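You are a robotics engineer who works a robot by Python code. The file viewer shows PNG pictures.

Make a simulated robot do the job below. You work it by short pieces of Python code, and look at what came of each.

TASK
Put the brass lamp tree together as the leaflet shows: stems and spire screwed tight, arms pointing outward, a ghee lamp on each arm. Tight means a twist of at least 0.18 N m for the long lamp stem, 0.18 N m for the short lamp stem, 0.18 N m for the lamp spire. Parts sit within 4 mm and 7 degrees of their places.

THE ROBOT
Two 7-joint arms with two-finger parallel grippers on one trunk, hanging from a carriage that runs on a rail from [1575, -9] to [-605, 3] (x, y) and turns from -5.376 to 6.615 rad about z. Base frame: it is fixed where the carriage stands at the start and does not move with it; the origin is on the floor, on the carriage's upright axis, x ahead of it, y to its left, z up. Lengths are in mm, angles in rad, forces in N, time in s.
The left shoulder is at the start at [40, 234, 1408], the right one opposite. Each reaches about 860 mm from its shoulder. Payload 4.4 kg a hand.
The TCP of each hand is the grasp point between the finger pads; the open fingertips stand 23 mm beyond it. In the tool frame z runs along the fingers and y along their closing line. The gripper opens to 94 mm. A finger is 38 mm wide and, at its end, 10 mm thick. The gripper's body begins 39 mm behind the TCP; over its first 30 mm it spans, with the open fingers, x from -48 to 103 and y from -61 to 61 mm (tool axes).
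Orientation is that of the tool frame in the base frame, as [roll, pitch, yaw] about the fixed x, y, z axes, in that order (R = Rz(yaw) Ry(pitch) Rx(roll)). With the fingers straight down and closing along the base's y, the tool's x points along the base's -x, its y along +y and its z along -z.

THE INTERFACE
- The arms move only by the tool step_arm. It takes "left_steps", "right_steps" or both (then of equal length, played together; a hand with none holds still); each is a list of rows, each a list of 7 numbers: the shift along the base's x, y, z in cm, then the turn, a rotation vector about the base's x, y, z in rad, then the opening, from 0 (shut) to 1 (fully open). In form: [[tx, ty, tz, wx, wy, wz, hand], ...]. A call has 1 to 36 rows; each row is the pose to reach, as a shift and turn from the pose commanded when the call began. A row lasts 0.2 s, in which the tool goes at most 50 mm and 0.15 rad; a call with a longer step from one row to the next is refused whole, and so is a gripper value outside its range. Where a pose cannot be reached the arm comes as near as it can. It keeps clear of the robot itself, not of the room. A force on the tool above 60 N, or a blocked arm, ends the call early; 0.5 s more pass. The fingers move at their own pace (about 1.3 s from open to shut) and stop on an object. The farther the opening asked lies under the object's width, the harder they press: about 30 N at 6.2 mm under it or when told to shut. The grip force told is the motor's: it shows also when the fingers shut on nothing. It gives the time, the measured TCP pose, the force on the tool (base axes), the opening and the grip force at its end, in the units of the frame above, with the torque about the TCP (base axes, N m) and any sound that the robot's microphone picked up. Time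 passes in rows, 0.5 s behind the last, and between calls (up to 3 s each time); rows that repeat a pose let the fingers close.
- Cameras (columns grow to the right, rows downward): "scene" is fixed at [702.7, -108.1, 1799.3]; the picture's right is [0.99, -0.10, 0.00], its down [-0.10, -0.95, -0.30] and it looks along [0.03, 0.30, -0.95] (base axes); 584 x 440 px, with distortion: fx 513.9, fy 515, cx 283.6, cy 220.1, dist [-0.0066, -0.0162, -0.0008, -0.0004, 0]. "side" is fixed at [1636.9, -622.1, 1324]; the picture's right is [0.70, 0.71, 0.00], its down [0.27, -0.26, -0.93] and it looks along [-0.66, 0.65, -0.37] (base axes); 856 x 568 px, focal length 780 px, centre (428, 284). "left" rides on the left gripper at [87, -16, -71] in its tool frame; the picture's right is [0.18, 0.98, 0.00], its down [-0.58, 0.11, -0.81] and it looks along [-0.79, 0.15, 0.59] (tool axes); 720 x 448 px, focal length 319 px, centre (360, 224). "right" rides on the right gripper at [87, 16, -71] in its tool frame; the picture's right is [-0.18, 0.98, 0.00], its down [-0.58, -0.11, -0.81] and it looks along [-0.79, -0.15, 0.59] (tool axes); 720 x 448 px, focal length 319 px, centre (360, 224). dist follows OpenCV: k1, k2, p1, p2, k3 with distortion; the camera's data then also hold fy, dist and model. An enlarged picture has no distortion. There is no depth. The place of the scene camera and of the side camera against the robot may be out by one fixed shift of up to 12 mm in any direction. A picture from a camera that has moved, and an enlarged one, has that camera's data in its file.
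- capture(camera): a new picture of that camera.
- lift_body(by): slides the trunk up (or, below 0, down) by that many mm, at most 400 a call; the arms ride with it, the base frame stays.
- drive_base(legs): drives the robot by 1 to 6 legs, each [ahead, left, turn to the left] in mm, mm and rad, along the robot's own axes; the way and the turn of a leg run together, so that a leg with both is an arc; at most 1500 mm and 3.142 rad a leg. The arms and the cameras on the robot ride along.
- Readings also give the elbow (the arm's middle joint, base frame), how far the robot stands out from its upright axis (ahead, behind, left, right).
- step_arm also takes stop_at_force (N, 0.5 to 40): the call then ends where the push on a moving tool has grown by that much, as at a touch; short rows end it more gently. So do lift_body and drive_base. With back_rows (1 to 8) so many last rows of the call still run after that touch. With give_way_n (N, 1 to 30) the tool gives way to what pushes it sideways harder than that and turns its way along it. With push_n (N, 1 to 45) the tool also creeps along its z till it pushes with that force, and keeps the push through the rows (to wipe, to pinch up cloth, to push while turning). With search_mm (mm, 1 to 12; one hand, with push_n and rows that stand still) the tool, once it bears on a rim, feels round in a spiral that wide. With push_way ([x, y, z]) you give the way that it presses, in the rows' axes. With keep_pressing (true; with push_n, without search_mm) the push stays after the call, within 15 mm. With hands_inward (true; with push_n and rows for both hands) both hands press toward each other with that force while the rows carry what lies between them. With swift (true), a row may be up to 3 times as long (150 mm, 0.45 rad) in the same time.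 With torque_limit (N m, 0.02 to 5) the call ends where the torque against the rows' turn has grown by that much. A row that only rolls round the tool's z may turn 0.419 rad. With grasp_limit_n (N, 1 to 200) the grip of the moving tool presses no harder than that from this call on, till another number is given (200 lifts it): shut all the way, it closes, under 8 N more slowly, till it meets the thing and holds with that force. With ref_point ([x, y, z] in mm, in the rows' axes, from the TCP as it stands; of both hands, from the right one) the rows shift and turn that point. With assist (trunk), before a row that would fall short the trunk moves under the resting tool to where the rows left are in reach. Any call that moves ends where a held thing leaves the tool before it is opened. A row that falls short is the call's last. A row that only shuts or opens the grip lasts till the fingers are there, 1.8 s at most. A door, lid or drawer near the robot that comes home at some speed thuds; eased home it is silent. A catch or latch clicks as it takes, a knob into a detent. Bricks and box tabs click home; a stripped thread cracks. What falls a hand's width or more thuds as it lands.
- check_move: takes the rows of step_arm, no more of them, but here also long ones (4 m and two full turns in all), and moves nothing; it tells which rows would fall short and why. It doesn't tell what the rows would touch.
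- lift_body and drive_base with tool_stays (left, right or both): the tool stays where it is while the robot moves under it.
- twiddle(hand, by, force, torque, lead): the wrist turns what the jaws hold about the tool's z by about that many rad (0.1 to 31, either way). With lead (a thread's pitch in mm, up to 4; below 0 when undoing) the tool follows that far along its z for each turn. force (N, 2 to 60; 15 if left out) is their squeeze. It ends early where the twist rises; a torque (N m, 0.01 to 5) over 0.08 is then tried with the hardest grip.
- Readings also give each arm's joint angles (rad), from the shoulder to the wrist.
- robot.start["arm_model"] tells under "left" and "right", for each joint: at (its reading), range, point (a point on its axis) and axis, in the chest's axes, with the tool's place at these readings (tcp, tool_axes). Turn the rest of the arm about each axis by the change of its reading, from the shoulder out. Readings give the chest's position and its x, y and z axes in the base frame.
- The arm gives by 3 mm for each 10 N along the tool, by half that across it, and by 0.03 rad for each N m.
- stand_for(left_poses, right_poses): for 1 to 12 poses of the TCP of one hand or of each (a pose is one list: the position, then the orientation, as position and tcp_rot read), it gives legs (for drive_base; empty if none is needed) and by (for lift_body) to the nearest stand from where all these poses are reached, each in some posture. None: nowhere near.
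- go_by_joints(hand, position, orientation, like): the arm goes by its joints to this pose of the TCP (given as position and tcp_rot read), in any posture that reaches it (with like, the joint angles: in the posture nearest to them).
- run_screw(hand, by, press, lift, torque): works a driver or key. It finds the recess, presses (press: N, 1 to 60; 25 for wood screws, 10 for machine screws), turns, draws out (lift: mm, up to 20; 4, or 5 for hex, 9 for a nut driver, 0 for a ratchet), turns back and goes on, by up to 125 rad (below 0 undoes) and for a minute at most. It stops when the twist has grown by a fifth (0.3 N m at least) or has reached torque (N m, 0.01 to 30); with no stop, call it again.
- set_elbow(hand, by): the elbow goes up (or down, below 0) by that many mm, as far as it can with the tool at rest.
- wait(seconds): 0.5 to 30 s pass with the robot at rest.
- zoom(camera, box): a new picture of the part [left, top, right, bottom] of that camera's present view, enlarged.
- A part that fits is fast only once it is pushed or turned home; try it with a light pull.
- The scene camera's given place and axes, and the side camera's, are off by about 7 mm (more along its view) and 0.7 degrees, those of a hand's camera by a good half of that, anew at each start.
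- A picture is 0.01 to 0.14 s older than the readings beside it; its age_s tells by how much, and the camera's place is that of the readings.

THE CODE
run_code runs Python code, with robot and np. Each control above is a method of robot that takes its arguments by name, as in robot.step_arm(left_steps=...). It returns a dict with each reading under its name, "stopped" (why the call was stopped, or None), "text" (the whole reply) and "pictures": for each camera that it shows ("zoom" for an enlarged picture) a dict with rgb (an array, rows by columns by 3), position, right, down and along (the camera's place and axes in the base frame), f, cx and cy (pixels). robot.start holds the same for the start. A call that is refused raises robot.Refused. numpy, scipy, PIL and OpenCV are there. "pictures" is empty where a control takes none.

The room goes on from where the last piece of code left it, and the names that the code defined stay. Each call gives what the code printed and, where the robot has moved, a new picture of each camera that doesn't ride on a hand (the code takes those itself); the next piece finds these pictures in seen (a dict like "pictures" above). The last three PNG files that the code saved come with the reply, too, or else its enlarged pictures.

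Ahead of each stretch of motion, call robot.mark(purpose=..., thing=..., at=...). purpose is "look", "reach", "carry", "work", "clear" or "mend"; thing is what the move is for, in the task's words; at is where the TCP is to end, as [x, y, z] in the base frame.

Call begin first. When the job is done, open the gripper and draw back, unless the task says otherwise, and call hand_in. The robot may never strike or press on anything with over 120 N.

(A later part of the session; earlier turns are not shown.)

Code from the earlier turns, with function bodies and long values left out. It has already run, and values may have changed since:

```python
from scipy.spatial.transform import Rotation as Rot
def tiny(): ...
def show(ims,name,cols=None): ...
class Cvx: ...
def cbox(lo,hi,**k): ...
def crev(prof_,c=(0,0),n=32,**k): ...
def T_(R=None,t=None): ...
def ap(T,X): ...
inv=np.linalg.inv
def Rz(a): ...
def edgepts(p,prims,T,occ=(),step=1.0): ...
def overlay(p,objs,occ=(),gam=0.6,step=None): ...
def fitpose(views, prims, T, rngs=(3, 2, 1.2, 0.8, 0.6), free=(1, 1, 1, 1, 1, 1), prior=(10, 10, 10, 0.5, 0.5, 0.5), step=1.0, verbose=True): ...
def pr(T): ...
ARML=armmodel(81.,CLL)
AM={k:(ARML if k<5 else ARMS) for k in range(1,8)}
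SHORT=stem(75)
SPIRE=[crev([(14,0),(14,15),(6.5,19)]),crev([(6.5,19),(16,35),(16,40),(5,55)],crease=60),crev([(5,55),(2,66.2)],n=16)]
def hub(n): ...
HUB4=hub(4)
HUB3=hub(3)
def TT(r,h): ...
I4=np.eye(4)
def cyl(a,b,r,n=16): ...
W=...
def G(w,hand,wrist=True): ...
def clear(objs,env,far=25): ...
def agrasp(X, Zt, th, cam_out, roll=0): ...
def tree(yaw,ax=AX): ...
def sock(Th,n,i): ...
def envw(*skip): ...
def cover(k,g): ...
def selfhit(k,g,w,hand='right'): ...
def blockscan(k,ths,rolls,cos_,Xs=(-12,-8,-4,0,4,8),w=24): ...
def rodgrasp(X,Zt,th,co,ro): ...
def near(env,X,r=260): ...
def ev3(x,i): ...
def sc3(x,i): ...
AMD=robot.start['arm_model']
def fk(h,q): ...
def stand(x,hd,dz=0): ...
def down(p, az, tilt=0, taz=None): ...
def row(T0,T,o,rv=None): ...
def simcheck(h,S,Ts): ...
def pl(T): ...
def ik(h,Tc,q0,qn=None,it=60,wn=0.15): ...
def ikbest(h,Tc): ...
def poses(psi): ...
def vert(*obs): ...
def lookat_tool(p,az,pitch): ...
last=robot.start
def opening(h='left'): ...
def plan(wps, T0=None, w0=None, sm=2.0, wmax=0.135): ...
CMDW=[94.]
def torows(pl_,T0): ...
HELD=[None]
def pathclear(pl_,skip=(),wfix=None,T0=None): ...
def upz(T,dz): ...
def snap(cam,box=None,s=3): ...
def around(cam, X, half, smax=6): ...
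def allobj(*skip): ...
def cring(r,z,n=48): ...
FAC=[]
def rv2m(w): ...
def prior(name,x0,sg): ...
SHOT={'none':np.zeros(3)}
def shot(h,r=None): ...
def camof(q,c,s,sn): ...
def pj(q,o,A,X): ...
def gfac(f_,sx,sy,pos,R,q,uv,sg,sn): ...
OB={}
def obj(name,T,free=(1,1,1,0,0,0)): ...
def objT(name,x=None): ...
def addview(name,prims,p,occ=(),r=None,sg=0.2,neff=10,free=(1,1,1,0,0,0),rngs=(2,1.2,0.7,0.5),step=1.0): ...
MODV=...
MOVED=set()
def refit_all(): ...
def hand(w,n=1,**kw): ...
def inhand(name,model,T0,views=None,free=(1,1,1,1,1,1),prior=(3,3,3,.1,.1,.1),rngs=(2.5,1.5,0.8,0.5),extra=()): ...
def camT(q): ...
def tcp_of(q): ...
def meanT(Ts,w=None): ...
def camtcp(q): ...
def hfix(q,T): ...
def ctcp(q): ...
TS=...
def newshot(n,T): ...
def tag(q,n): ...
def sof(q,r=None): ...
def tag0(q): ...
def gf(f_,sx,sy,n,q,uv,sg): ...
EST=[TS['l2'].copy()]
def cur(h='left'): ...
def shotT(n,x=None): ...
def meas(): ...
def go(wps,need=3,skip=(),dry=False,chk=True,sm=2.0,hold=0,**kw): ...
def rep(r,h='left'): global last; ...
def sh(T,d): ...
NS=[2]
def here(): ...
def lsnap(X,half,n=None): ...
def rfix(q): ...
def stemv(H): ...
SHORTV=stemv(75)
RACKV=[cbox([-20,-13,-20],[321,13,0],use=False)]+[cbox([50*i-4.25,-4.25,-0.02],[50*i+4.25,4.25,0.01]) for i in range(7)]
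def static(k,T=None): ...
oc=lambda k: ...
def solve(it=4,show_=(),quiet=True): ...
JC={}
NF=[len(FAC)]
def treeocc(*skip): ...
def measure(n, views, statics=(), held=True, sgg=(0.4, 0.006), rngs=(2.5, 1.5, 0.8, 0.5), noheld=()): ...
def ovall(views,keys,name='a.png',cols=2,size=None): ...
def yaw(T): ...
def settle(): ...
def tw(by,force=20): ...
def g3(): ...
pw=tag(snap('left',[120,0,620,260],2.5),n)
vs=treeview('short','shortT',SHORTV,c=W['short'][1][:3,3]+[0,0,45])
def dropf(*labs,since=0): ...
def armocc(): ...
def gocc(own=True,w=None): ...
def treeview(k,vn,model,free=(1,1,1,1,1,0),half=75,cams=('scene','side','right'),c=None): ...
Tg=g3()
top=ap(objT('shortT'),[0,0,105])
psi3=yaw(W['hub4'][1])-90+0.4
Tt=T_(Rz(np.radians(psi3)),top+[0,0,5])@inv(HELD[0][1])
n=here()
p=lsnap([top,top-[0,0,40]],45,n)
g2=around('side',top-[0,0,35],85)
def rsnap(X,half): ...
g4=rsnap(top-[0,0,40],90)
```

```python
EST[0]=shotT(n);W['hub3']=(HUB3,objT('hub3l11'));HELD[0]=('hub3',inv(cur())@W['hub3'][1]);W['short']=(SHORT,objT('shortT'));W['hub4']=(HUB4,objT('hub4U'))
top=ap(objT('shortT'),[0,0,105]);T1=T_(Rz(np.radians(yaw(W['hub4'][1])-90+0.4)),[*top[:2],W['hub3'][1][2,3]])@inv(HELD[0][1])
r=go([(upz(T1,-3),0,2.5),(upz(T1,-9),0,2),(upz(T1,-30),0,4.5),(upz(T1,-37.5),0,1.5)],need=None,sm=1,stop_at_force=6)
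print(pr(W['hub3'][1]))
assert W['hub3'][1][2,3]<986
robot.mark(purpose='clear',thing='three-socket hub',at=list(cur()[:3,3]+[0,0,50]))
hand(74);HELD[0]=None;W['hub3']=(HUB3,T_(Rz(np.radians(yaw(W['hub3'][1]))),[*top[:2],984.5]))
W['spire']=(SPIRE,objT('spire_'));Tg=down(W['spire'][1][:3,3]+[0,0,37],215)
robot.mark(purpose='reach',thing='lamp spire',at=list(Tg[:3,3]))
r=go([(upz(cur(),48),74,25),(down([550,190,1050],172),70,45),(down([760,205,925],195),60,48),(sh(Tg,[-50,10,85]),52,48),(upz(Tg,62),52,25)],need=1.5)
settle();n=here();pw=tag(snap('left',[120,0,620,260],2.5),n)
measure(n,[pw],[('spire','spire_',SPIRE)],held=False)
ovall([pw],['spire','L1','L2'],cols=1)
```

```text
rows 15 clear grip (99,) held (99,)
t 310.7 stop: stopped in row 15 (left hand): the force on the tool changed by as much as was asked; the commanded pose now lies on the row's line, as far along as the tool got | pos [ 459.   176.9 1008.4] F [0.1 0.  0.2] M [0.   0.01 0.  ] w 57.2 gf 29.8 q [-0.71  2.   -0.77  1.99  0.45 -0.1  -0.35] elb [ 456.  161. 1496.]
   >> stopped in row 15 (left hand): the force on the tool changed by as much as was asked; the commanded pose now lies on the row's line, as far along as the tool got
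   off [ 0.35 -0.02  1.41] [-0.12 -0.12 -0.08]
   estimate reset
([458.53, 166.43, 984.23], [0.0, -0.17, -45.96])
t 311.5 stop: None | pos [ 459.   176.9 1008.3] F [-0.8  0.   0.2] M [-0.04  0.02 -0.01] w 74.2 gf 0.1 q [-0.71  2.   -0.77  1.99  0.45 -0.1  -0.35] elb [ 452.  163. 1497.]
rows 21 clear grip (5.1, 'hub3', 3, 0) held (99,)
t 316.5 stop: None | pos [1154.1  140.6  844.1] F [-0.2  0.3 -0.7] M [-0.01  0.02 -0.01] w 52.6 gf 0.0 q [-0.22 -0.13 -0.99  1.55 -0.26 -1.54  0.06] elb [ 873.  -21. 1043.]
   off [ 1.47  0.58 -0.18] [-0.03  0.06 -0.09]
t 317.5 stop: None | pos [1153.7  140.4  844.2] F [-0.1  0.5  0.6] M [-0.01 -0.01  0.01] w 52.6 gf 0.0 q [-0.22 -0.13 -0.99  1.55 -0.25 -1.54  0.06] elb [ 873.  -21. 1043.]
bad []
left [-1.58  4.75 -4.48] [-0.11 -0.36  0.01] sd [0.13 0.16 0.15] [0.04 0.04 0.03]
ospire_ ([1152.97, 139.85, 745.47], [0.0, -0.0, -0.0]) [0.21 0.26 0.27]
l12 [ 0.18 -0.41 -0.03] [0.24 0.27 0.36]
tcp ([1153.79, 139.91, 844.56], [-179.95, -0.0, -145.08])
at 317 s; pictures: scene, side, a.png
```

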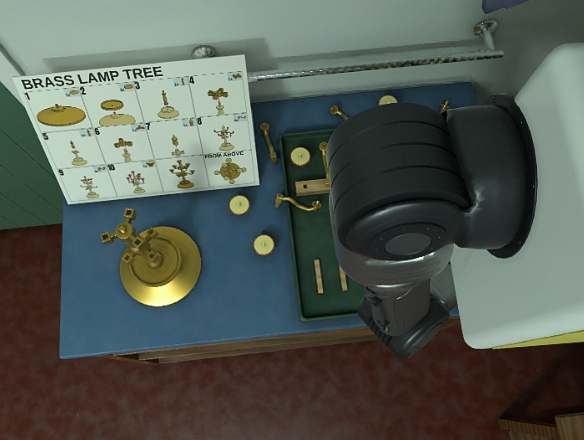

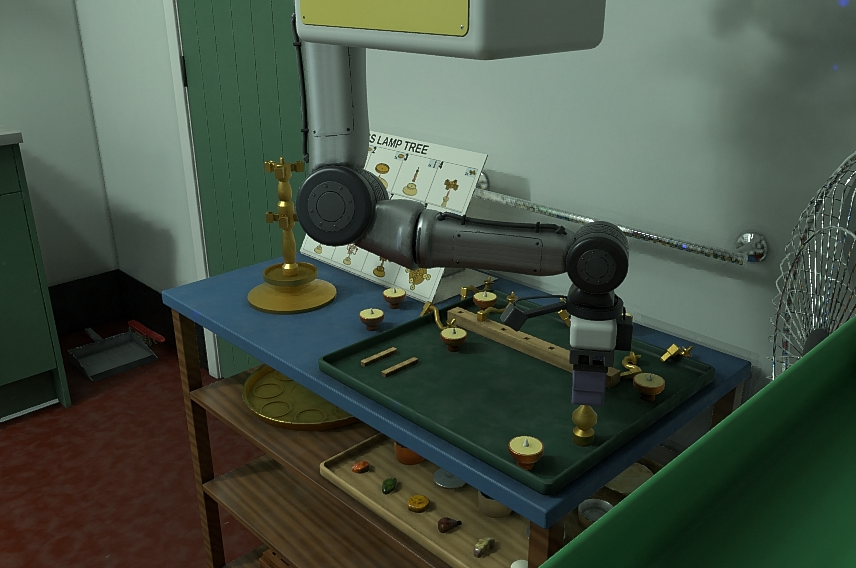

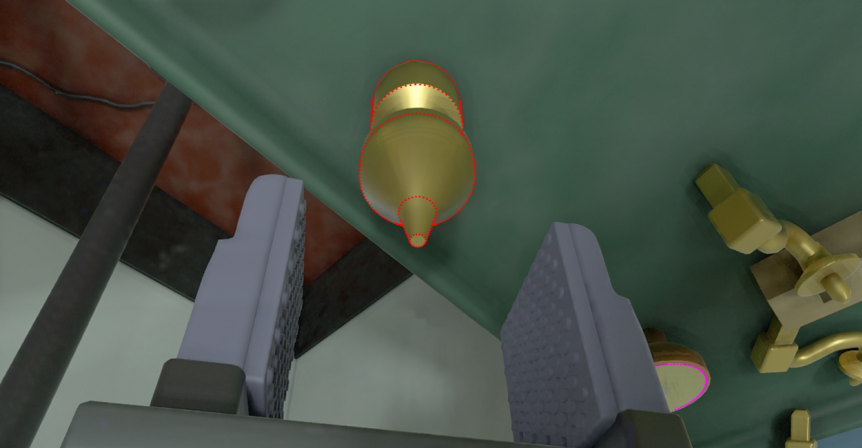

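```python
print(last['chest position'])
def rsnap(X,half):
    nr='r%d'%NS[0];q=around('right',X,half)
    if nr not in TS:
        TS[nr]=meanT([upz(shotT('r1'),last['chest position'][2]-1408.2),TT(last,'right'),ctcp(q)],[1.5,1,1]);prior(nr,np.zeros(6),[0.5]*3+[0.001]*3);SHOT[nr]=TS[nr][:3,3].copy()
    return tag(q,nr)
vs=treeview('hub3','hub3T',HUB3,free=(1,1,1,1,1,1),half=55,c=W['hub3'][1][:3,3]+[0,0,9]);solve(3,('ohub3T',));W['hub3']=(HUB3,objT('hub3T'))
Tg=down(W['spire'][1][:3,3]+[0,0,42],215);EST[0]=meanT([cur(),down([1152.7,139.9,844.5],215)])
r=go([(upz(Tg,25),46,25),(Tg,42,12)],need=2)
n=here();p=lsnap(W['spire'][1][:3,3]+[0,0,30],45,n);g2=around('side',W['spire'][1][:3,3]+[0,0,30],45)
measure(n,[p],[('spire','spire_',SPIRE)],held=False);print(pr(inv(cur())@W['spire'][1]));ovall([p,g2],['spire'])
```

```text
[1031.5, -5.2, 1407.7]
bad [('hub3Tside', 4.4)]
left [-1.58  4.74 -4.48] [-0.11 -0.36  0.01] sd [0.13 0.16 0.15] [0.04 0.04 0.03]
ohub3T ([458.52, 166.31, 984.31], [0.07, 0.15, -46.03]) [0.23 0.23 0.24]
rows 6 clear grip (3.0, 'rim', 3, 5) held (99,)
t 319.0 stop: None | pos [1152.9  139.5  787.5] F [-0.5 -0.6  0.3] M [ 0.05  0.   -0.05] w 42.5 gf 0.0 q [-0.18 -0.15 -0.97  1.34 -0.24 -1.36  0.09] elb [ 878.  -10. 1046.]
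   off [ 0.46 -0.17  0.24] [-0.01  0.03 -0.11]
bad [('spire_left', 3.5)]
left [-1.62  4.75 -4.48] [-0.11 -0.38  0.02] sd [0.13 0.16 0.15] [0.04 0.04 0.03]
ospire_ ([1152.96, 140.08, 745.4], [0.0, -0.0, -0.0]) [0.2  0.24 0.26]
l13 [ 0.14 -0.81  0.07] [0.25 0.27 0.32]
tcp ([1153.24, 138.99, 787.61], [-180.0, -0.02, -145.03])
([-0.41, 1.06, 42.21], [-179.99, 0.01, -145.03])
at 319 s; pictures: scene, side, a.png
```

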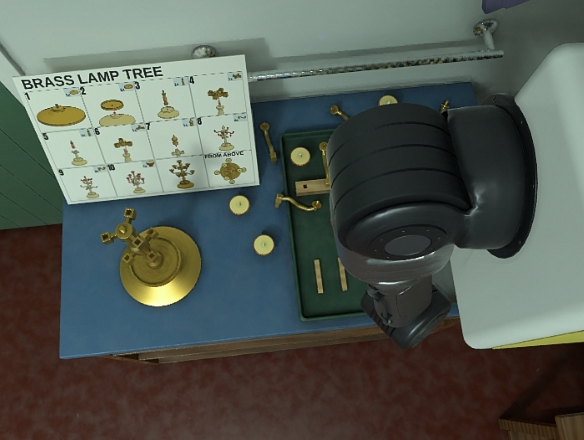

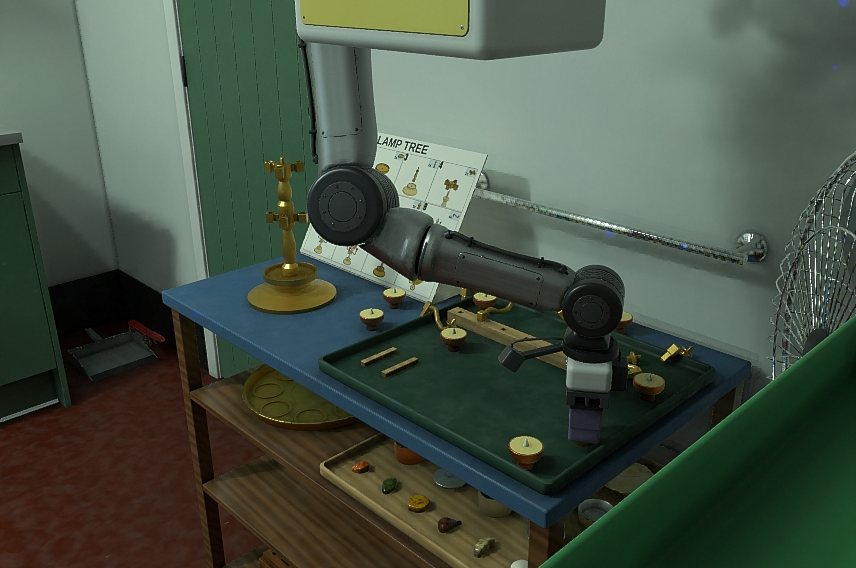

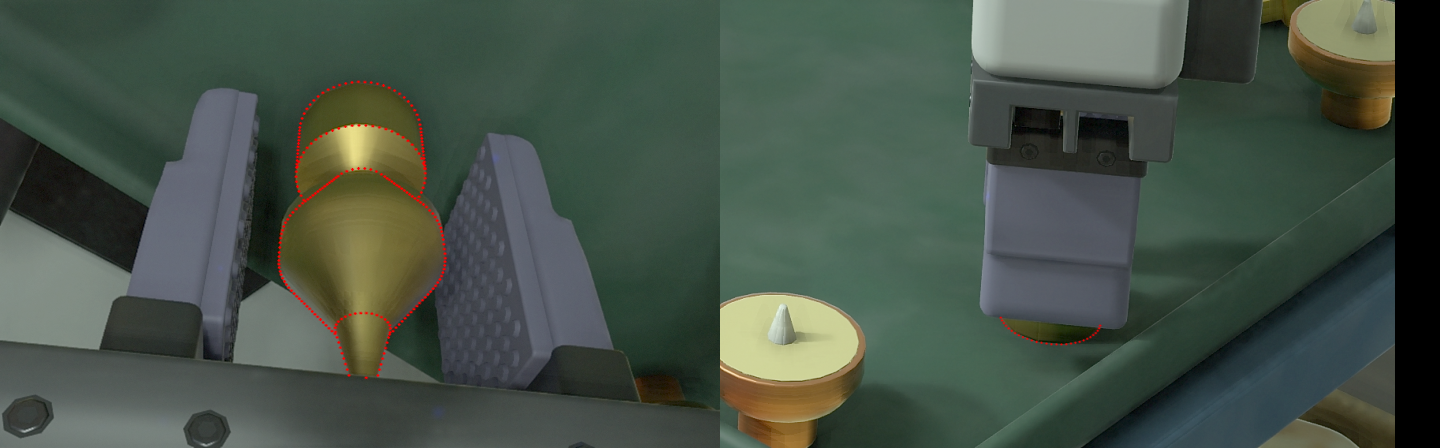

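```python
def closeat(T,w=0,**kw):
    rows=[row(cur(),T,np.clip(CMDW[0]/94,0,1)),row(cur(),T,w/94)];rows=[[float(x) for x in r_] for r_ in rows]
    r=robot.step_arm(left_steps=rows,**kw);EST[0]=T.copy();CMDW[0]=w;return rep(r)
closeat(down([*W['spire'][1][:2,3],cur()[2,3]],215))
SPIREV=[crev([(13.9,0),(13.9,15)]),crev([(13.9,15),(6.5,19)],use=False),crev([(6.5,19),(13,27),(16,35),(16,40),(5,55)],crease=60,use=False),crev([(5,55),(2,66.2)],n=16)];MODV['spire']=SPIREV
p=lsnap(W['spire'][1][:3,3]+[0,0,30],45);T=inhand('spire',SPIREV,W['spire'][1],[(p,gocc())],free=(1,1,1,1,1,0),prior=(1,1,.3,.02,.02,.02))
top=ap(objT('shortT'),[0,0,105]);Tt=down(top+[0,0,5+42.2],190)
robot.mark(purpose='carry',thing='lamp spire',at=list(Tt[:3,3]-[0,0,11]))
r=go([(upz(cur(),60),0,30),(down([760,205,930],200),0,48),(down([545,195,1072],190),0,48),(upz(Tt,14),0,30),(Tt,0,10)],need=2.5)
settle()
n=here();p=lsnap([top+[0,0,40],top-[0,0,25]],45,n);g2=around('side',top+[0,0,10],55);g4=rsnap(top,60)
measure(n,[p,g2,g4],[('hub3','hub3T',HUB3)],sgg=(0.5,0.012));ovall([p,g2],['spire','hub3','short'],'b.png');print(ap(objT('shortT'),[0,0,105]))
```

```text
t 320.1 stop: None | pos [1152.7  140.3  787.4] F [0.4 0.  0.1] M [-0.03 -0.01 -0.01] w 30.7 gf 29.9 q [-0.18 -0.15 -0.97  1.34 -0.24 -1.36  0.09] elb [ 878.  -10. 1045.]
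  fit n [174] med [0.1] sd [0.35 0.4  0.65] [0.5  0.51 0.  ]
in hand ([0.27, 0.17, 41.82], [-179.02, 0.9, -144.99]) world ([1152.65, 140.07, 745.79], [0.98, -0.9, -0.01])
rows 23 clear grip (6.8, 'rim', 3, 0) held (5.2, 'short', 0, 22)
t 325.4 stop: None | pos [ 459.6  168.4 1060.2] F [-0.2 -0.3 -1.9] M [-0.03  0.    0.01] w 30.7 gf 31.2 q [-0.93  0.7   0.86  2.09  1.03 -1.59 -1.54] elb [ 531. -147. 1231.]
   off [ 1.25  1.17 -0.26] [-0.01  0.12 -0.05]
t 326.4 stop: None | pos [ 459.7  168.4 1060.4] F [-0.2  0.5 -2.2] M [-0.03  0.01 -0.02] w 30.7 gf 30.4 q [-0.93  0.7   0.86  2.09  1.03 -1.59 -1.54] elb [ 531. -147. 1231.]
bad [('hub3Tside', 3.5)]
left [-1.61  4.78 -4.48] [-0.11 -0.38  0.02] sd [0.13 0.15 0.15] [0.04 0.04 0.03]
ospirel14 ([458.37, 167.68, 1019.66], [0.25, -0.01, -25.03]) [0.24 0.21 0.2 ]
ohub3T ([458.57, 166.21, 984.38], [0.08, 0.12, -45.98]) [0.21 0.2  0.2 ]
l14 [0.02 0.44 0.02] [0.24 0.21 0.28]
tcp ([459.01, 167.67, 1061.72], [179.99, -0.12, -170.03])
in hand ([0.54, 0.11, 42.05], [-179.69, 0.12, -145.0])
[ 458.15  166.4  1014.59]
at 326 s; pictures: scene, side, b.png
```

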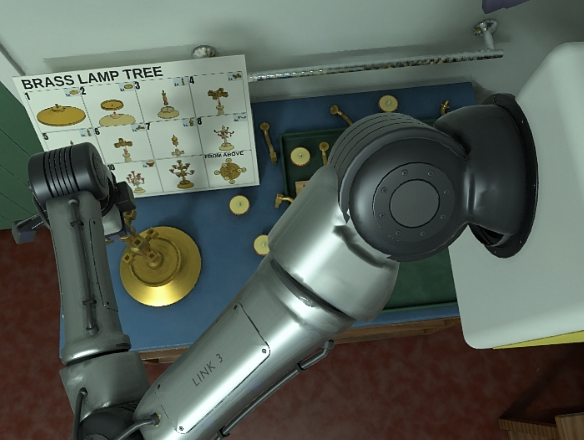

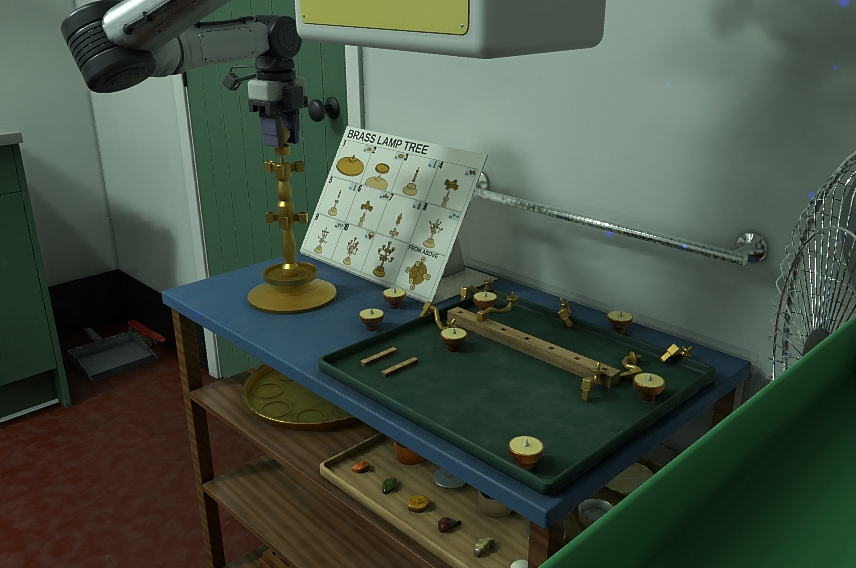

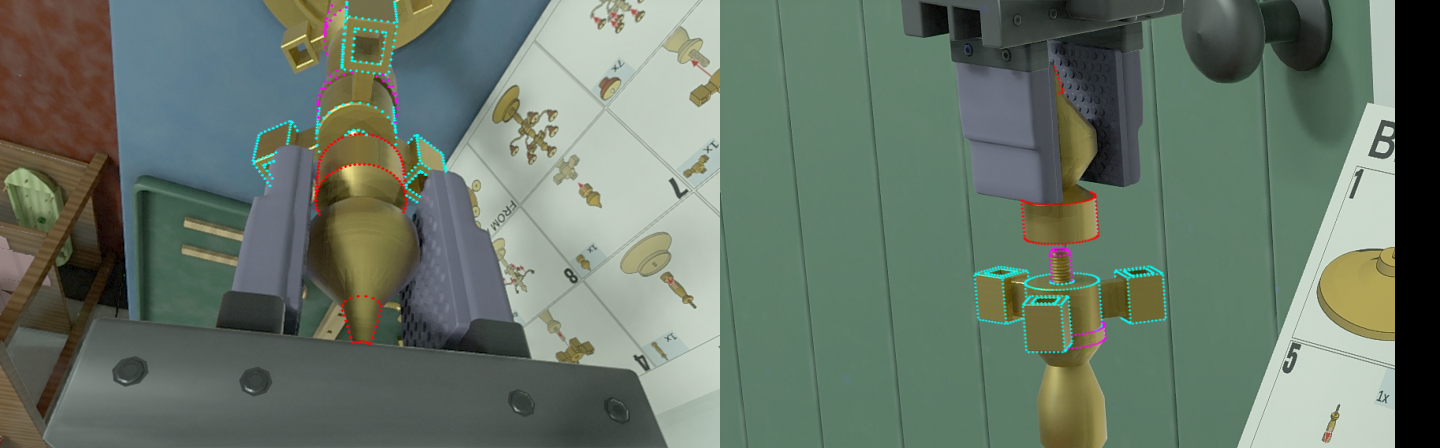

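```python
top=ap(objT('shortT'),[0,0,105]);d=np.r_[top[:2]-(0.6*W['spire'][1][:2,3]+0.4*cur()[:2,3]),0]
r=go([(sh(cur(),d+[0,0,-3]),0,2.5),(sh(cur(),d+[0,0,-17]),0,1.5)],need=None,sm=1,stop_at_force=5)
print('foot',W['spire'][1][:3,3]);assert W['spire'][1][2,3]<1010.5
robot.mark(purpose='work',thing='lamp spire',at=[*top[:2],cur()[2,3]-6]);HELD[0]=None
r=tw(31,15)
def chk_spire():
    g2=around('side',top-[0,0,30],95)
    T=fitpose([(g2,gocc(False)+[W['hub3']])],SPIREV,T_(None,[*top[:2],1004]),free=(0,0,1,0,0,0),rngs=(4,3,2,1,0.5));print(pr(T))
    Ts=[]
    for k,m in(('hub3',HUB3),('hub4',HUB4)):
        Th=fitpose([(g2,gocc(False)+[(SPIRE,T),W['short']])],m,W[k][1],free=(1,1,0,0,0,1),prior=(1,1,1,.3,.3,.3),rngs=(3,2,1,0.6));print(k,pr(Th));Ts.append((m,Th))
    show([overlay(g2,[(SPIREV,T)]+Ts,gocc(False))],'a.png');return T
T=chk_spire()
```

```text
rows 12 clear grip (99,) held (99,)
t 328.8 stop: stopped in row 9 (left hand): the force on the tool changed by as much as was asked; the commanded pose now lies on the row's line, as far along as the tool got | pos [ 457.6  166.8 1048.7] F [-0.5  0.8 -3.4] M [-0.01 -0.03 -0.01] w 30.7 gf 30.2 q [-0.92  0.69  0.83  2.07  1.01 -1.57 -1.55] elb [ 537. -152. 1228.]
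   >> stopped in row 9 (left hand): the force on the tool changed by as much as was asked; the commanded pose now lies on the row's line, as far along as the tool got
   off [-0.52  0.4   4.99] [0.01 0.07 0.02]
   estimate reset
foot [ 457.32  166.81 1007.65]
t 387.5 stop: None | pos [ 456.   165.6 1046.5] F [0.3 0.2 0.6] M [0. 0. 0.] w 47.8 gf 0.0 q [-1.15  0.84  0.81  2.06  1.12 -1.32 -2.67] elb [ 498. -146. 1300.]
   >> fingers rolled: 16.93 | strokes: 6
az 119.40582230320612
  fit n [182] med [0.22] sd [0.   0.   0.09] [0. 0. 0.]
([458.15, 166.4, 1004.1], [0.0, 0.0, 0.0])
  fit n [633] med [0.21] sd [0.18 0.13 0.  ] [0.   0.   0.15]
hub3 ([458.35, 166.37, 984.38], [0.08, 0.12, -45.98])
  fit n [594] med [0.16] sd [0.15 0.12 0.  ] [0.   0.   0.12]
hub4 ([458.21, 166.83, 891.2], [-0.01, -0.11, 43.81])
at 388 s; pictures: scene, side, a.png
```

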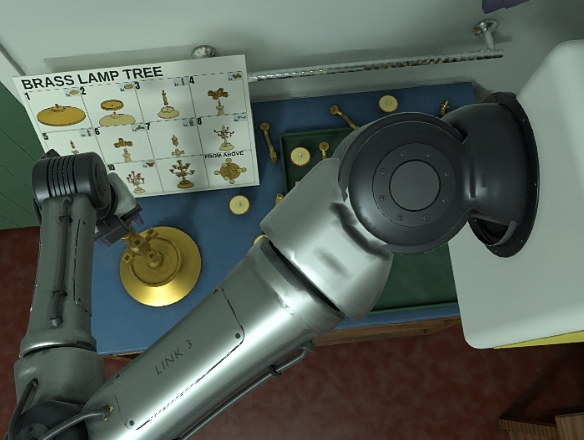

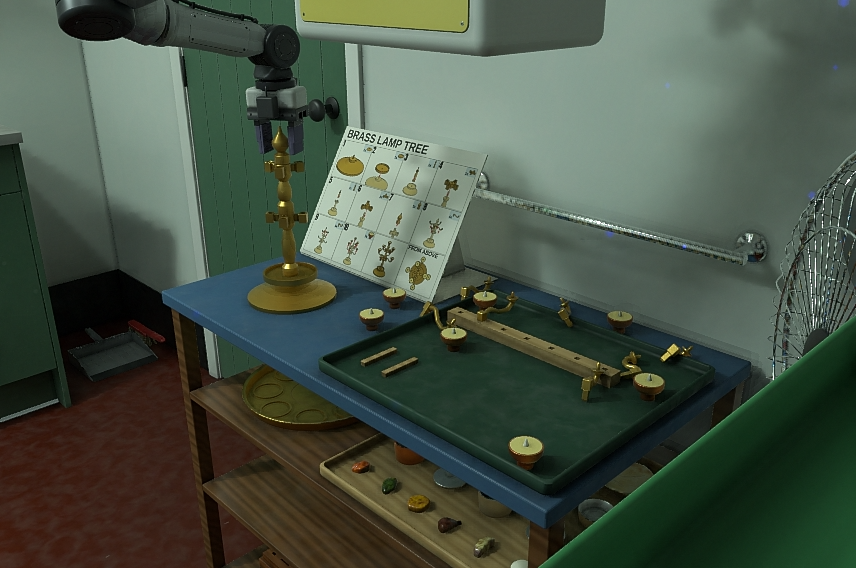

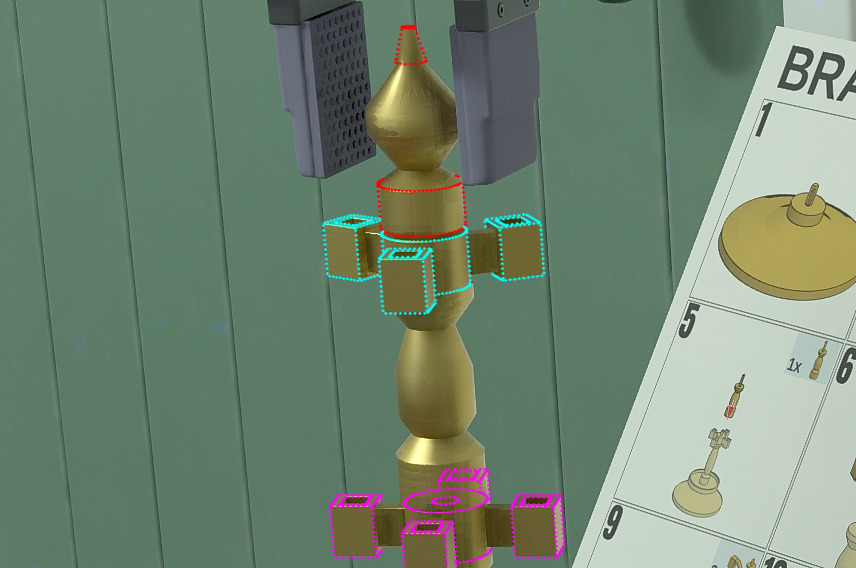

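```python
W['spire']=(SPIRE,T);obj('spire1',T,(1,1,1,0,0,0))
n=here();p=lsnap([top+[0,0,40],top-[0,0,25]],45,n);g2=around('side',top+[0,0,10],55)
measure(n,[p,g2],[('hub3','hub3T',HUB3),('spire','spire1',SPIREV)],held=False,rngs=(3,2,1,0.5));ovall([p],['spire','hub3'],'b.png',1);print(last['chest position'],last['trunk travel left (down, up)'])
```

```text
bad [('hub3Tleft', 3.2), ('hub3Tside', 3.4), ('spire1left', 3.3), ('spire1side', 3.7)]
left [-1.56  4.77 -4.45] [-0.11 -0.38  0.02] sd [0.12 0.15 0.15] [0.04 0.04 0.03]
ohub3T ([458.4, 166.28, 984.35], [0.05, 0.08, -45.97]) [0.19 0.18 0.19]
ospire1 ([457.98, 166.39, 1004.06], [-0.0, 0.0, 0.0]) [0.24 0.22 0.21]
l15 [ 0.81 -0.03  0.2 ] [0.23 0.23 0.3 ]
tcp ([457.95, 165.81, 1046.94], [179.29, -0.24, 119.41])
[1030.8, -5.6, 1411.5] [-547.0, 223.0]
at 388 s; pictures: b.png
```

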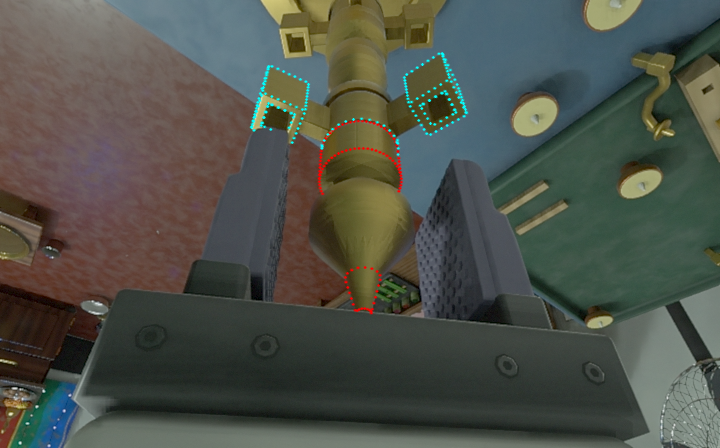

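```python
r=tw(16,15);T=chk_spire()
```

```text
t 432.2 stop: the twist at the wrist rose to the torque asked for | pos [ 458.   167.9 1042.8] F [ 0.2  0.2 -0.3] M [ 0.    0.   -0.01] w 47.9 gf 0.0 q [-0.88  0.66  0.82  2.05  0.99 -1.58 -0.86] elb [ 544. -148. 1217.]
   >> fingers rolled: 8.116 | strokes: 5 | stopped: the twist at the wrist rose to the torque asked for
az -127.91089528833278
  fit n [70] med [0.15] sd [0.   0.   0.11] [0. 0. 0.]
([458.15, 166.4, 1002.63], [0.0, 0.0, 0.0])
  fit n [612] med [0.21] sd [0.19 0.13 0.  ] [0.   0.   0.15]
hub3 ([458.37, 166.25, 984.35], [0.05, 0.08, -48.28])
  fit n [597] med [0.16] sd [0.14 0.12 0.  ] [0.   0.   0.12]
hub4 ([458.19, 166.82, 891.2], [-0.01, -0.11, 43.1])
at 432 s; pictures: scene, side, a.png
```

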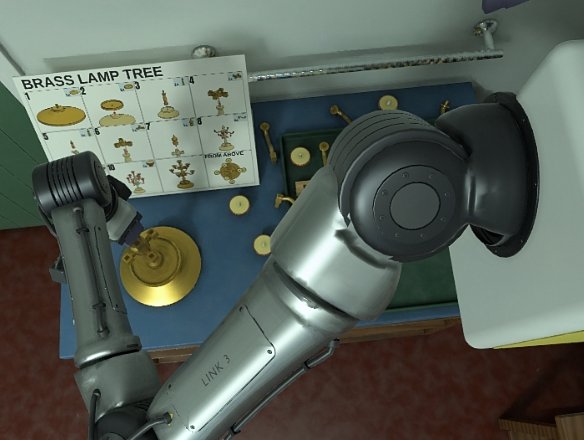

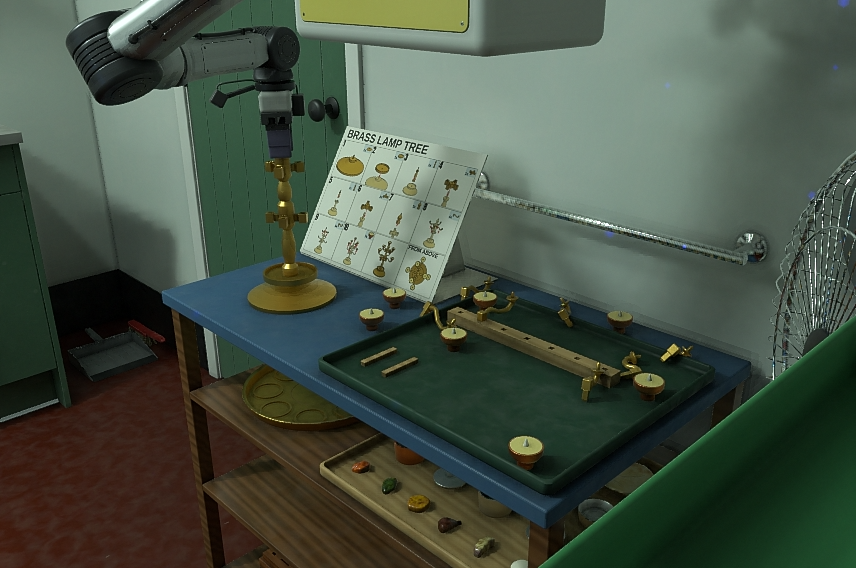

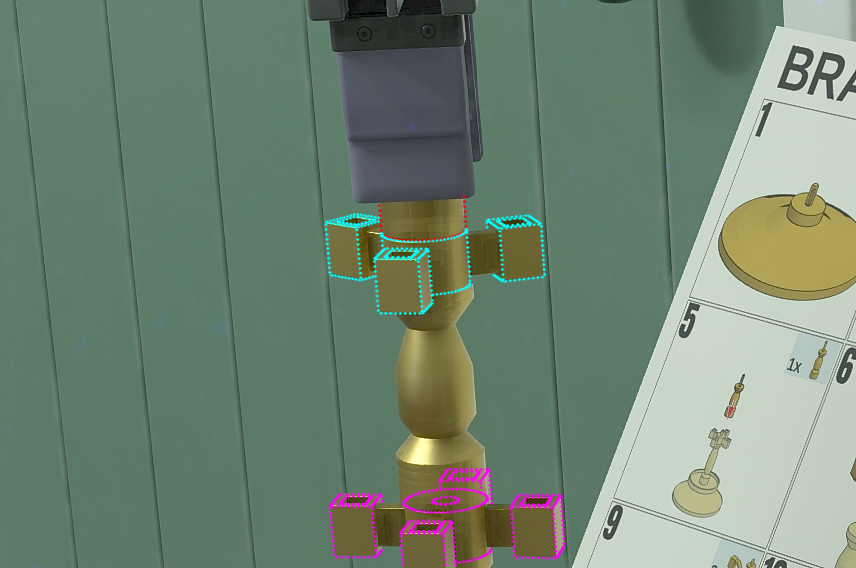

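```python
W['spire']=(SPIRE,T_(None,[*top[:2],1002.4]))
W['hub3']=(HUB3,T_(Rz(np.radians(-48.3)),W['hub3'][1][:3,3]));W['hub4']=(HUB4,T_(Rz(np.radians(43.1)),W['hub4'][1][:3,3]))
for k in range(1,8): static('A%d'%k)
solve(4,['oA%d_'%k for k in range(1,8)])
for k in range(1,8): W['A%d'%k]=(AM[k],objT('A%d_'%k))
def back(T,d): return T@T_(None,[0,0,-d])
gA=agrasp(40,-3.5,12,1);Tg=W['A1'][1]@gA
print(clear([(G(24,'left'),Tg)],envw('A1')),clear([(G(24,'left'),upz(Tg,22))],envw('A1')),cover(1,gA),selfhit(1,gA,8))
print([min(clear([(G(w,'left'),T_(None,[0,0,dz])@sock(W['hub4'][1],4,i)@gA)],envw())[0] for dz,w in((0,22),(24,8))) for i in range(4)])
Tpre=sh(Tg,[0,-12,42])
wps=[(upz(cur(),55),48,25),(down([560,215,1085],200),40,45),(down([740,290,930],135),30,48),(sh(Tpre,[-10,-8,25]),24,45),(Tpre,24,20)]
_=go(wps,dry=True);tiny()
```

```text
bad [('A1_scene', 3.2), ('A3_side', 3.3), ('A5_scene', 3.4), ('A6_scene', 3.8)]
left [-1.56  4.78 -4.45] [-0.12 -0.38  0.02] sd [0.12 0.15 0.15] [0.04 0.04 0.03]
oA1_ ([829.8, 299.76, 766.24], [0.7, 1.77, 89.85]) [0.28 0.28 0.34]
oA2_ ([719.26, 375.56, 756.94], [0.51, 13.25, 98.25]) [0.24 0.3  0.34]
oA3_ ([718.32, 276.28, 757.41], [-34.58, 7.67, -21.44]) [0.21 0.29 0.39]
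oA4_ ([920.7, 418.8, 761.3], [-38.24, 16.32, 119.4]) [0.25 0.31 0.34]
oA5_ ([1121.97, 418.22, 763.37], [29.32, 33.67, 96.2]) [0.26 0.33 0.33]
oA6_ ([1105.04, 334.01, 752.06], [78.76, 0.15, 140.67]) [0.26 0.32 0.33]
oA7_ ([1093.71, 231.74, 762.92], [0.78, 13.91, 106.35]) [0.23 0.28 0.33]
(6.0, 'L4', 4) (9.9, 'L4', 3) (36, 9.7, 0.0) 6.0
[1.9, 12.2, 2.0, -0.2]
rows 25 clear grip (7.5, 'spire', 3, 1) held (99,)
at 432 s; pictures: scene, side, t.png
```

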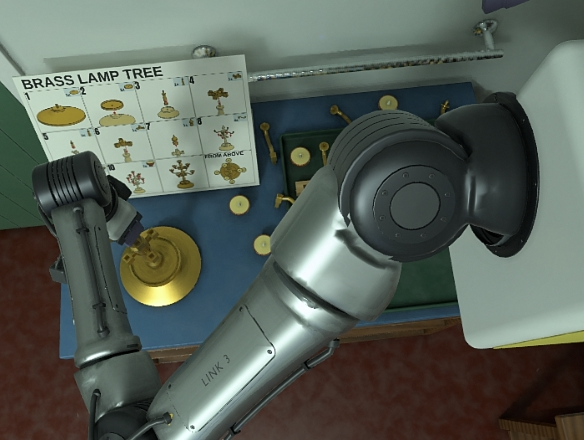

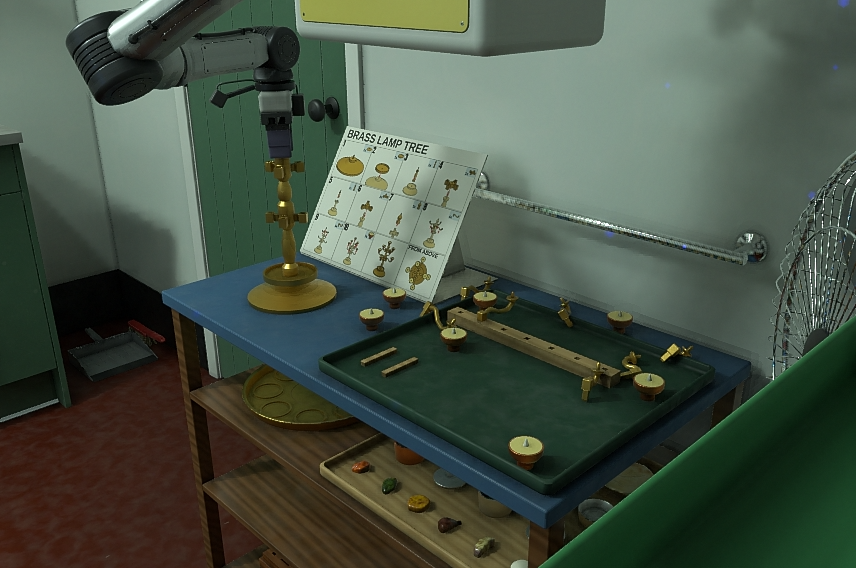

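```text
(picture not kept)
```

```python
robot.mark(purpose='reach',thing='long lamp arm',at=list(Tg[:3,3]))
wps=[(upz(cur(),55),48,25),(down([560,215,1085],200),40,45),(down([740,290,930],135),30,48),(sh(Tpre,[-10,-8,25]),20,45),(Tpre,20,20)]
r=go(wps,need=4);settle()
n=here();c=ap(W['A1'][1],[40,0,10]);p=lsnap(c,62,n);g2=around('side',c,62);g4=rsnap(c,70)
for k,vn,m in(('hub4','hub4V',HUB4),('hub3','hub3V',HUB3)): treeview(k,vn,m,free=(1,1,1,1,1,1),half=55,c=W[k][1][:3,3]+[0,0,9])
measure(n,[p],[('A1','A1_',ARML),('rack','rack_',RACKV)],held=False)
for k in('hub4','hub3'): W[k]=(W[k][0],objT(k+'V'));print(k,pr(W[k][1]))
ovall([p,g2],['A1','rack'])
```

```text
rows 25 clear grip (7.5, 'spire', 3, 1) held (99,)
t 437.9 stop: None | pos [832.  333.2 826.6] F [ 0.   0.9 -0.2] M [ 0.   -0.03  0.  ] w 19.9 gf 0.0 q [ 0.22  0.56 -0.88  1.57  0.69 -1.49 -2.38] elb [ 626.  143. 1092.]
   off [1.88 0.08 1.83] [ 0.14  0.27 -0.06]
t 438.9 stop: None | pos [831.8 333.1 826.7] F [ 0.4  0.1 -0.7] M [-0.01 -0.02  0.02] w 19.9 gf 0.1 q [ 0.22  0.56 -0.88  1.57  0.69 -1.49 -2.38] elb [ 626.  143. 1092.]
bad [('hub4Vside', 3.4), ('hub3Vside', 4.1)]
left [-1.57  4.78 -4.43] [-0.11 -0.37  0.02] sd [0.12 0.15 0.14] [0.04 0.04 0.03]
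oA1_ ([829.87, 299.66, 766.25], [0.54, 1.66, 89.8]) [0.22 0.24 0.3 ]
orack_ ([779.87, 300.25, 765.27], [-0.0, 0.0, -0.4]) [0.16 0.21 0.21]
l16 [-0.53 -0.21 -0.11] [0.22 0.28 0.23]
tcp ([830.74, 332.9, 826.94], [-179.09, 13.71, 89.99])
hub4 ([458.23, 166.77, 891.36], [0.21, -0.05, 43.1])
hub3 ([458.38, 166.4, 984.28], [0.28, 0.28, -48.52])
at 439 s; pictures: scene, side, a.png
```

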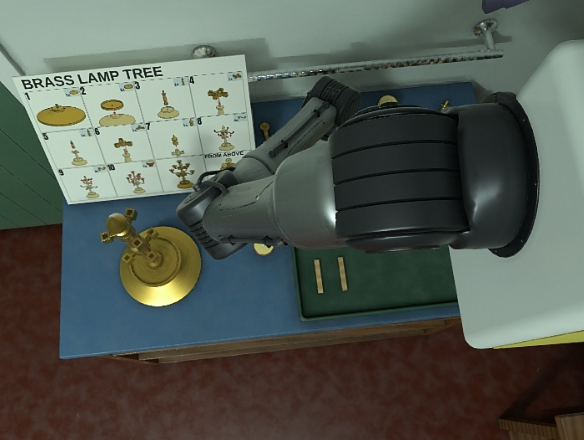

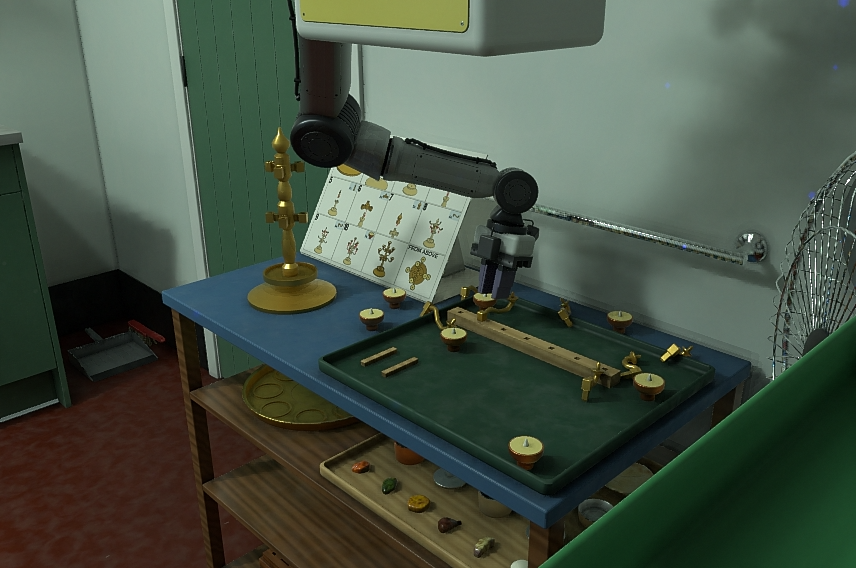

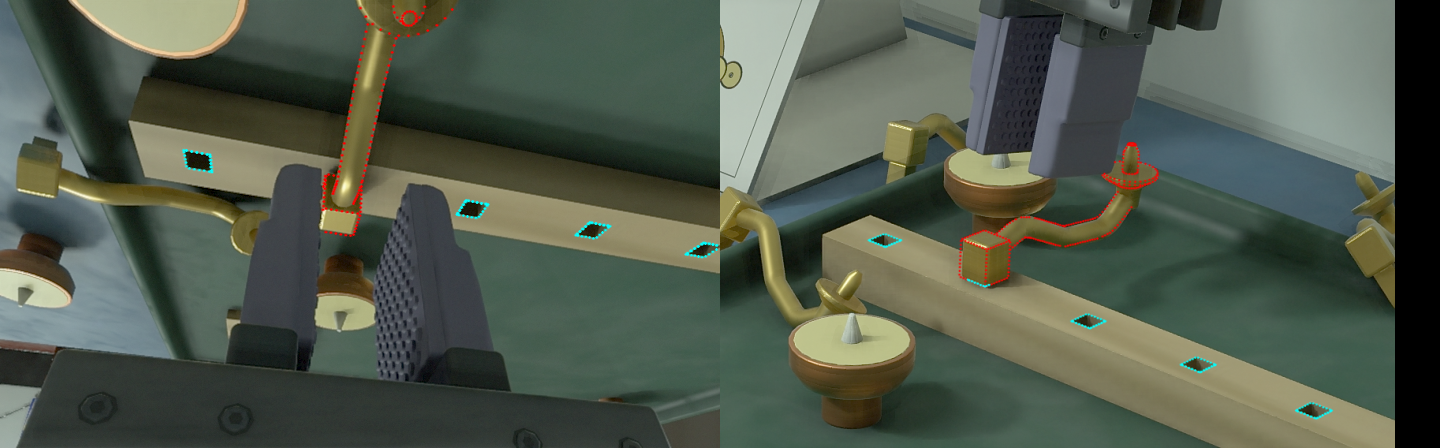

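```python
def chest(r=None):
    r=last if r is None else r;U,S_,Vt=np.linalg.svd(np.array(r['chest axes']).T);return T_(U@Vt,r['chest position'])
def track(q,Ts,Sx,wts=np.ones(7),kn=0.0,qn=None):
    rg=np.array(AMD['left']['range']);q=np.array(q,float);out=[];Wi=np.diag(1/np.array(wts,float));Si=inv(Sx);T0=Sx@fk('left',q)[0];off=None
    for T in Ts:
        Tc=Si@T
        for it in range(4):
            Tq,pts,axs=fk('left',q);e=np.r_[(Tc[:3,3]-Tq[:3,3])/300,Rot.from_matrix(Tc[:3,:3]@Tq[:3,:3].T).as_rotvec()]
            J=np.vstack([np.cross(axs,Tq[:3,3]-pts).T/300,axs.T]);Jp=Wi@J.T@inv(J@Wi@J.T+1e-5*np.eye(6))
            g=0.5*np.maximum(0,0.25-(q-rg[:,0]))-0.5*np.maximum(0,0.25-(rg[:,1]-q))+(0 if qn is None else kn*(qn-q))
            q=q+Jp@e*(0.5 if it==0 else 1)+(np.eye(7)-Jp@J)@g
        out.append((q.copy(),ap(Sx,fk('left',q)[1])))
    return out
qa=[-0.88,0.66,0.82,2.05,0.99,-1.58,-0.86];Ta=down([458,167,1043],232.1)
pl_=plan([(upz(Ta,55),48,25)]+wps[1:],T0=Ta,w0=48)
for kn in(0,0.005,0.02):
    o=track(qa,[T for T,w in pl_],chest(),kn=kn,qn=np.array(AMD['left']['at']));print(kn,o[-1][0],o[-1][1][3]);print([tuple(int(x) for x in a[1][3]) for a in o[::3]])
tiny()
```

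```text
0 [ 0.22  0.55 -0.87  1.57  0.7  -1.5  -2.39] [ 626.32  141.92 1092.01]
[(540, -149, 1217), (529, -146, 1229), (507, -116, 1235), (485, -64, 1233), (492, -6, 1198), (530, 36, 1148), (561, 81, 1122), (599, 126, 1103), (626, 141, 1092)]
0.005 [ 0.24  0.57 -0.92  1.57  0.72 -1.48 -2.36] [ 621.81  148.28 1096.51]
[(541, -149, 1216), (531, -145, 1227), (511, -116, 1229), (491, -68, 1225), (495, -9, 1195), (529, 38, 1149), (558, 84, 1125), (595, 131, 1107), (621, 148, 1096)]
0.02 [ 0.29  0.6  -1.    1.57  0.76 -1.44 -2.32] [ 614.62  159.79 1104.75]
[(542, -148, 1214), (537, -143, 1215), (523, -115, 1210), (505, -73, 1207), (498, -11, 1192), (522, 44, 1155), (549, 95, 1134), (588, 142, 1116), (614, 159, 1104)]
at 439 s; pictures: t.png
```

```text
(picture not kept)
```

```python
def ptdist(Xs,env):
    best=np.full(len(Xs),999.);who=np.array(['']*len(Xs),dtype=object)
    for nm,(ep,Te) in env.items():
        Xl=ap(inv(Te),Xs)
        for b in ep:
            d=(Xl@b.eq[:,:3].T+b.eq[:,3]).max(1)
            if b.r<60: d=np.maximum(d,np.linalg.norm(Xl-b.c,axis=1)-b.r)
            k=d<best;best[k]=d[k];who[k]=nm
    return best,who
def armclear(pl_,q=None,Sx=None,env=None):
    o=track(last['left_joint angles'] if q is None else q,[T for T,w in pl_],chest() if Sx is None else Sx);rg=np.array(AMD['left']['range']);Xs=[];rs=[];ks=[]
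    for k,(q,pts) in enumerate(o):
        s,e,w_=pts[[1,3,5]]
        for X,rr in[(e,76),(e+(s-e)*0.25,55),(e+(s-e)*0.5,55),(e+(w_-e)*0.25,52),(e+(w_-e)*0.42,44),(e+(w_-e)*0.58,42),(e+(w_-e)*0.75,42)]: Xs.append(X);rs.append(rr);ks.append(k)
    d,who=ptdist(np.array(Xs),envw(*([HELD[0][0]] if HELD[0] else [])) if env is None else env);d=d-rs;i=d.argmin()
    Q=np.array([a[0] for a in o]);m=np.minimum(Q-rg[:,0],rg[:,1]-Q);j=np.unravel_index(m.argmin(),m.shape)
    return (round(float(d[i])),who[i],ks[i]),(round(float(m.min()),2),'j%d'%(j[1]+1),int(j[0])),Q[-1],o[-1][1][3].round()
_go=go
def go(wps,need=3,armneed=15,**kw):
    a=armclear(plan(wps));print('arm',*a)
    if not kw.get('dry') and a[0][0]<armneed: raise RuntimeError('arm too close')
    return _go(wps,need=need,**kw)
Tg=W['A1'][1]@gA
r=go([(sh(Tg,[0,-2,18]),20,15),(Tg,19,8)],need=2,chk=False)
hand(0)
HELD[0]=('A1',inv(cur())@W['A1'][1]);MOVED.add('A1')
n=here();c=ap(W['A1'][1],[40,0,10]);p=lsnap(c,62,n);g2=around('side',c,62)
measure(n,[p,g2],[('rack','rack_',RACKV)],sgg=(1.5,0.03));ovall([p,g2],['A1','rack'])
```

```text
arm (72, 'leaflet', 6) (0.52, 'j6', 0) [ 0.25  0.49 -0.9   1.38  0.69 -1.39 -2.46] [ 649.  153. 1084.]
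rows 7 clear grip (5.6, 'A1', 0, 4) held (99,)
t 440.8 stop: None | pos [830.6 344.2 782.6] F [ 0.1 -0.3  0.4] M [-0.02  0.01  0.01] w 19.1 gf 0.2 q [ 0.25  0.49 -0.9   1.37  0.69 -1.37 -2.46] elb [ 649.  152. 1083.]
   off [ 0.13 -1.22 -1.36] [ 0.15 -0.2  -0.  ]
t 441.4 stop: None | pos [830.6 344.4 782.7] F [ 0.  -0.7  0.1] M [0.04 0.   0.02] w 7.3 gf 29.6 q [ 0.25  0.49 -0.9   1.37  0.69 -1.38 -2.47] elb [ 649.  152. 1083.]
bad [('rack_left', 3.4)]
left [-1.56  4.74 -4.45] [-0.1  -0.36  0.02] sd [0.12 0.15 0.14] [0.04 0.03 0.03]
oA1l17 ([830.43, 299.6, 766.79], [1.45, 1.74, 90.84]) [0.42 0.42 0.34]
orack_ ([779.92, 300.2, 765.41], [-0.0, 0.0, -0.4]) [0.15 0.19 0.19]
l17 [-0.26  0.2  -0.99] [0.23 0.3  0.2 ]
tcp ([829.99, 344.81, 782.54], [-179.51, 13.61, 89.88])
in hand ([-40.23, 0.75, 25.95], [-179.28, 11.86, -1.08])
at 441 s; pictures: scene, side, a.png
```

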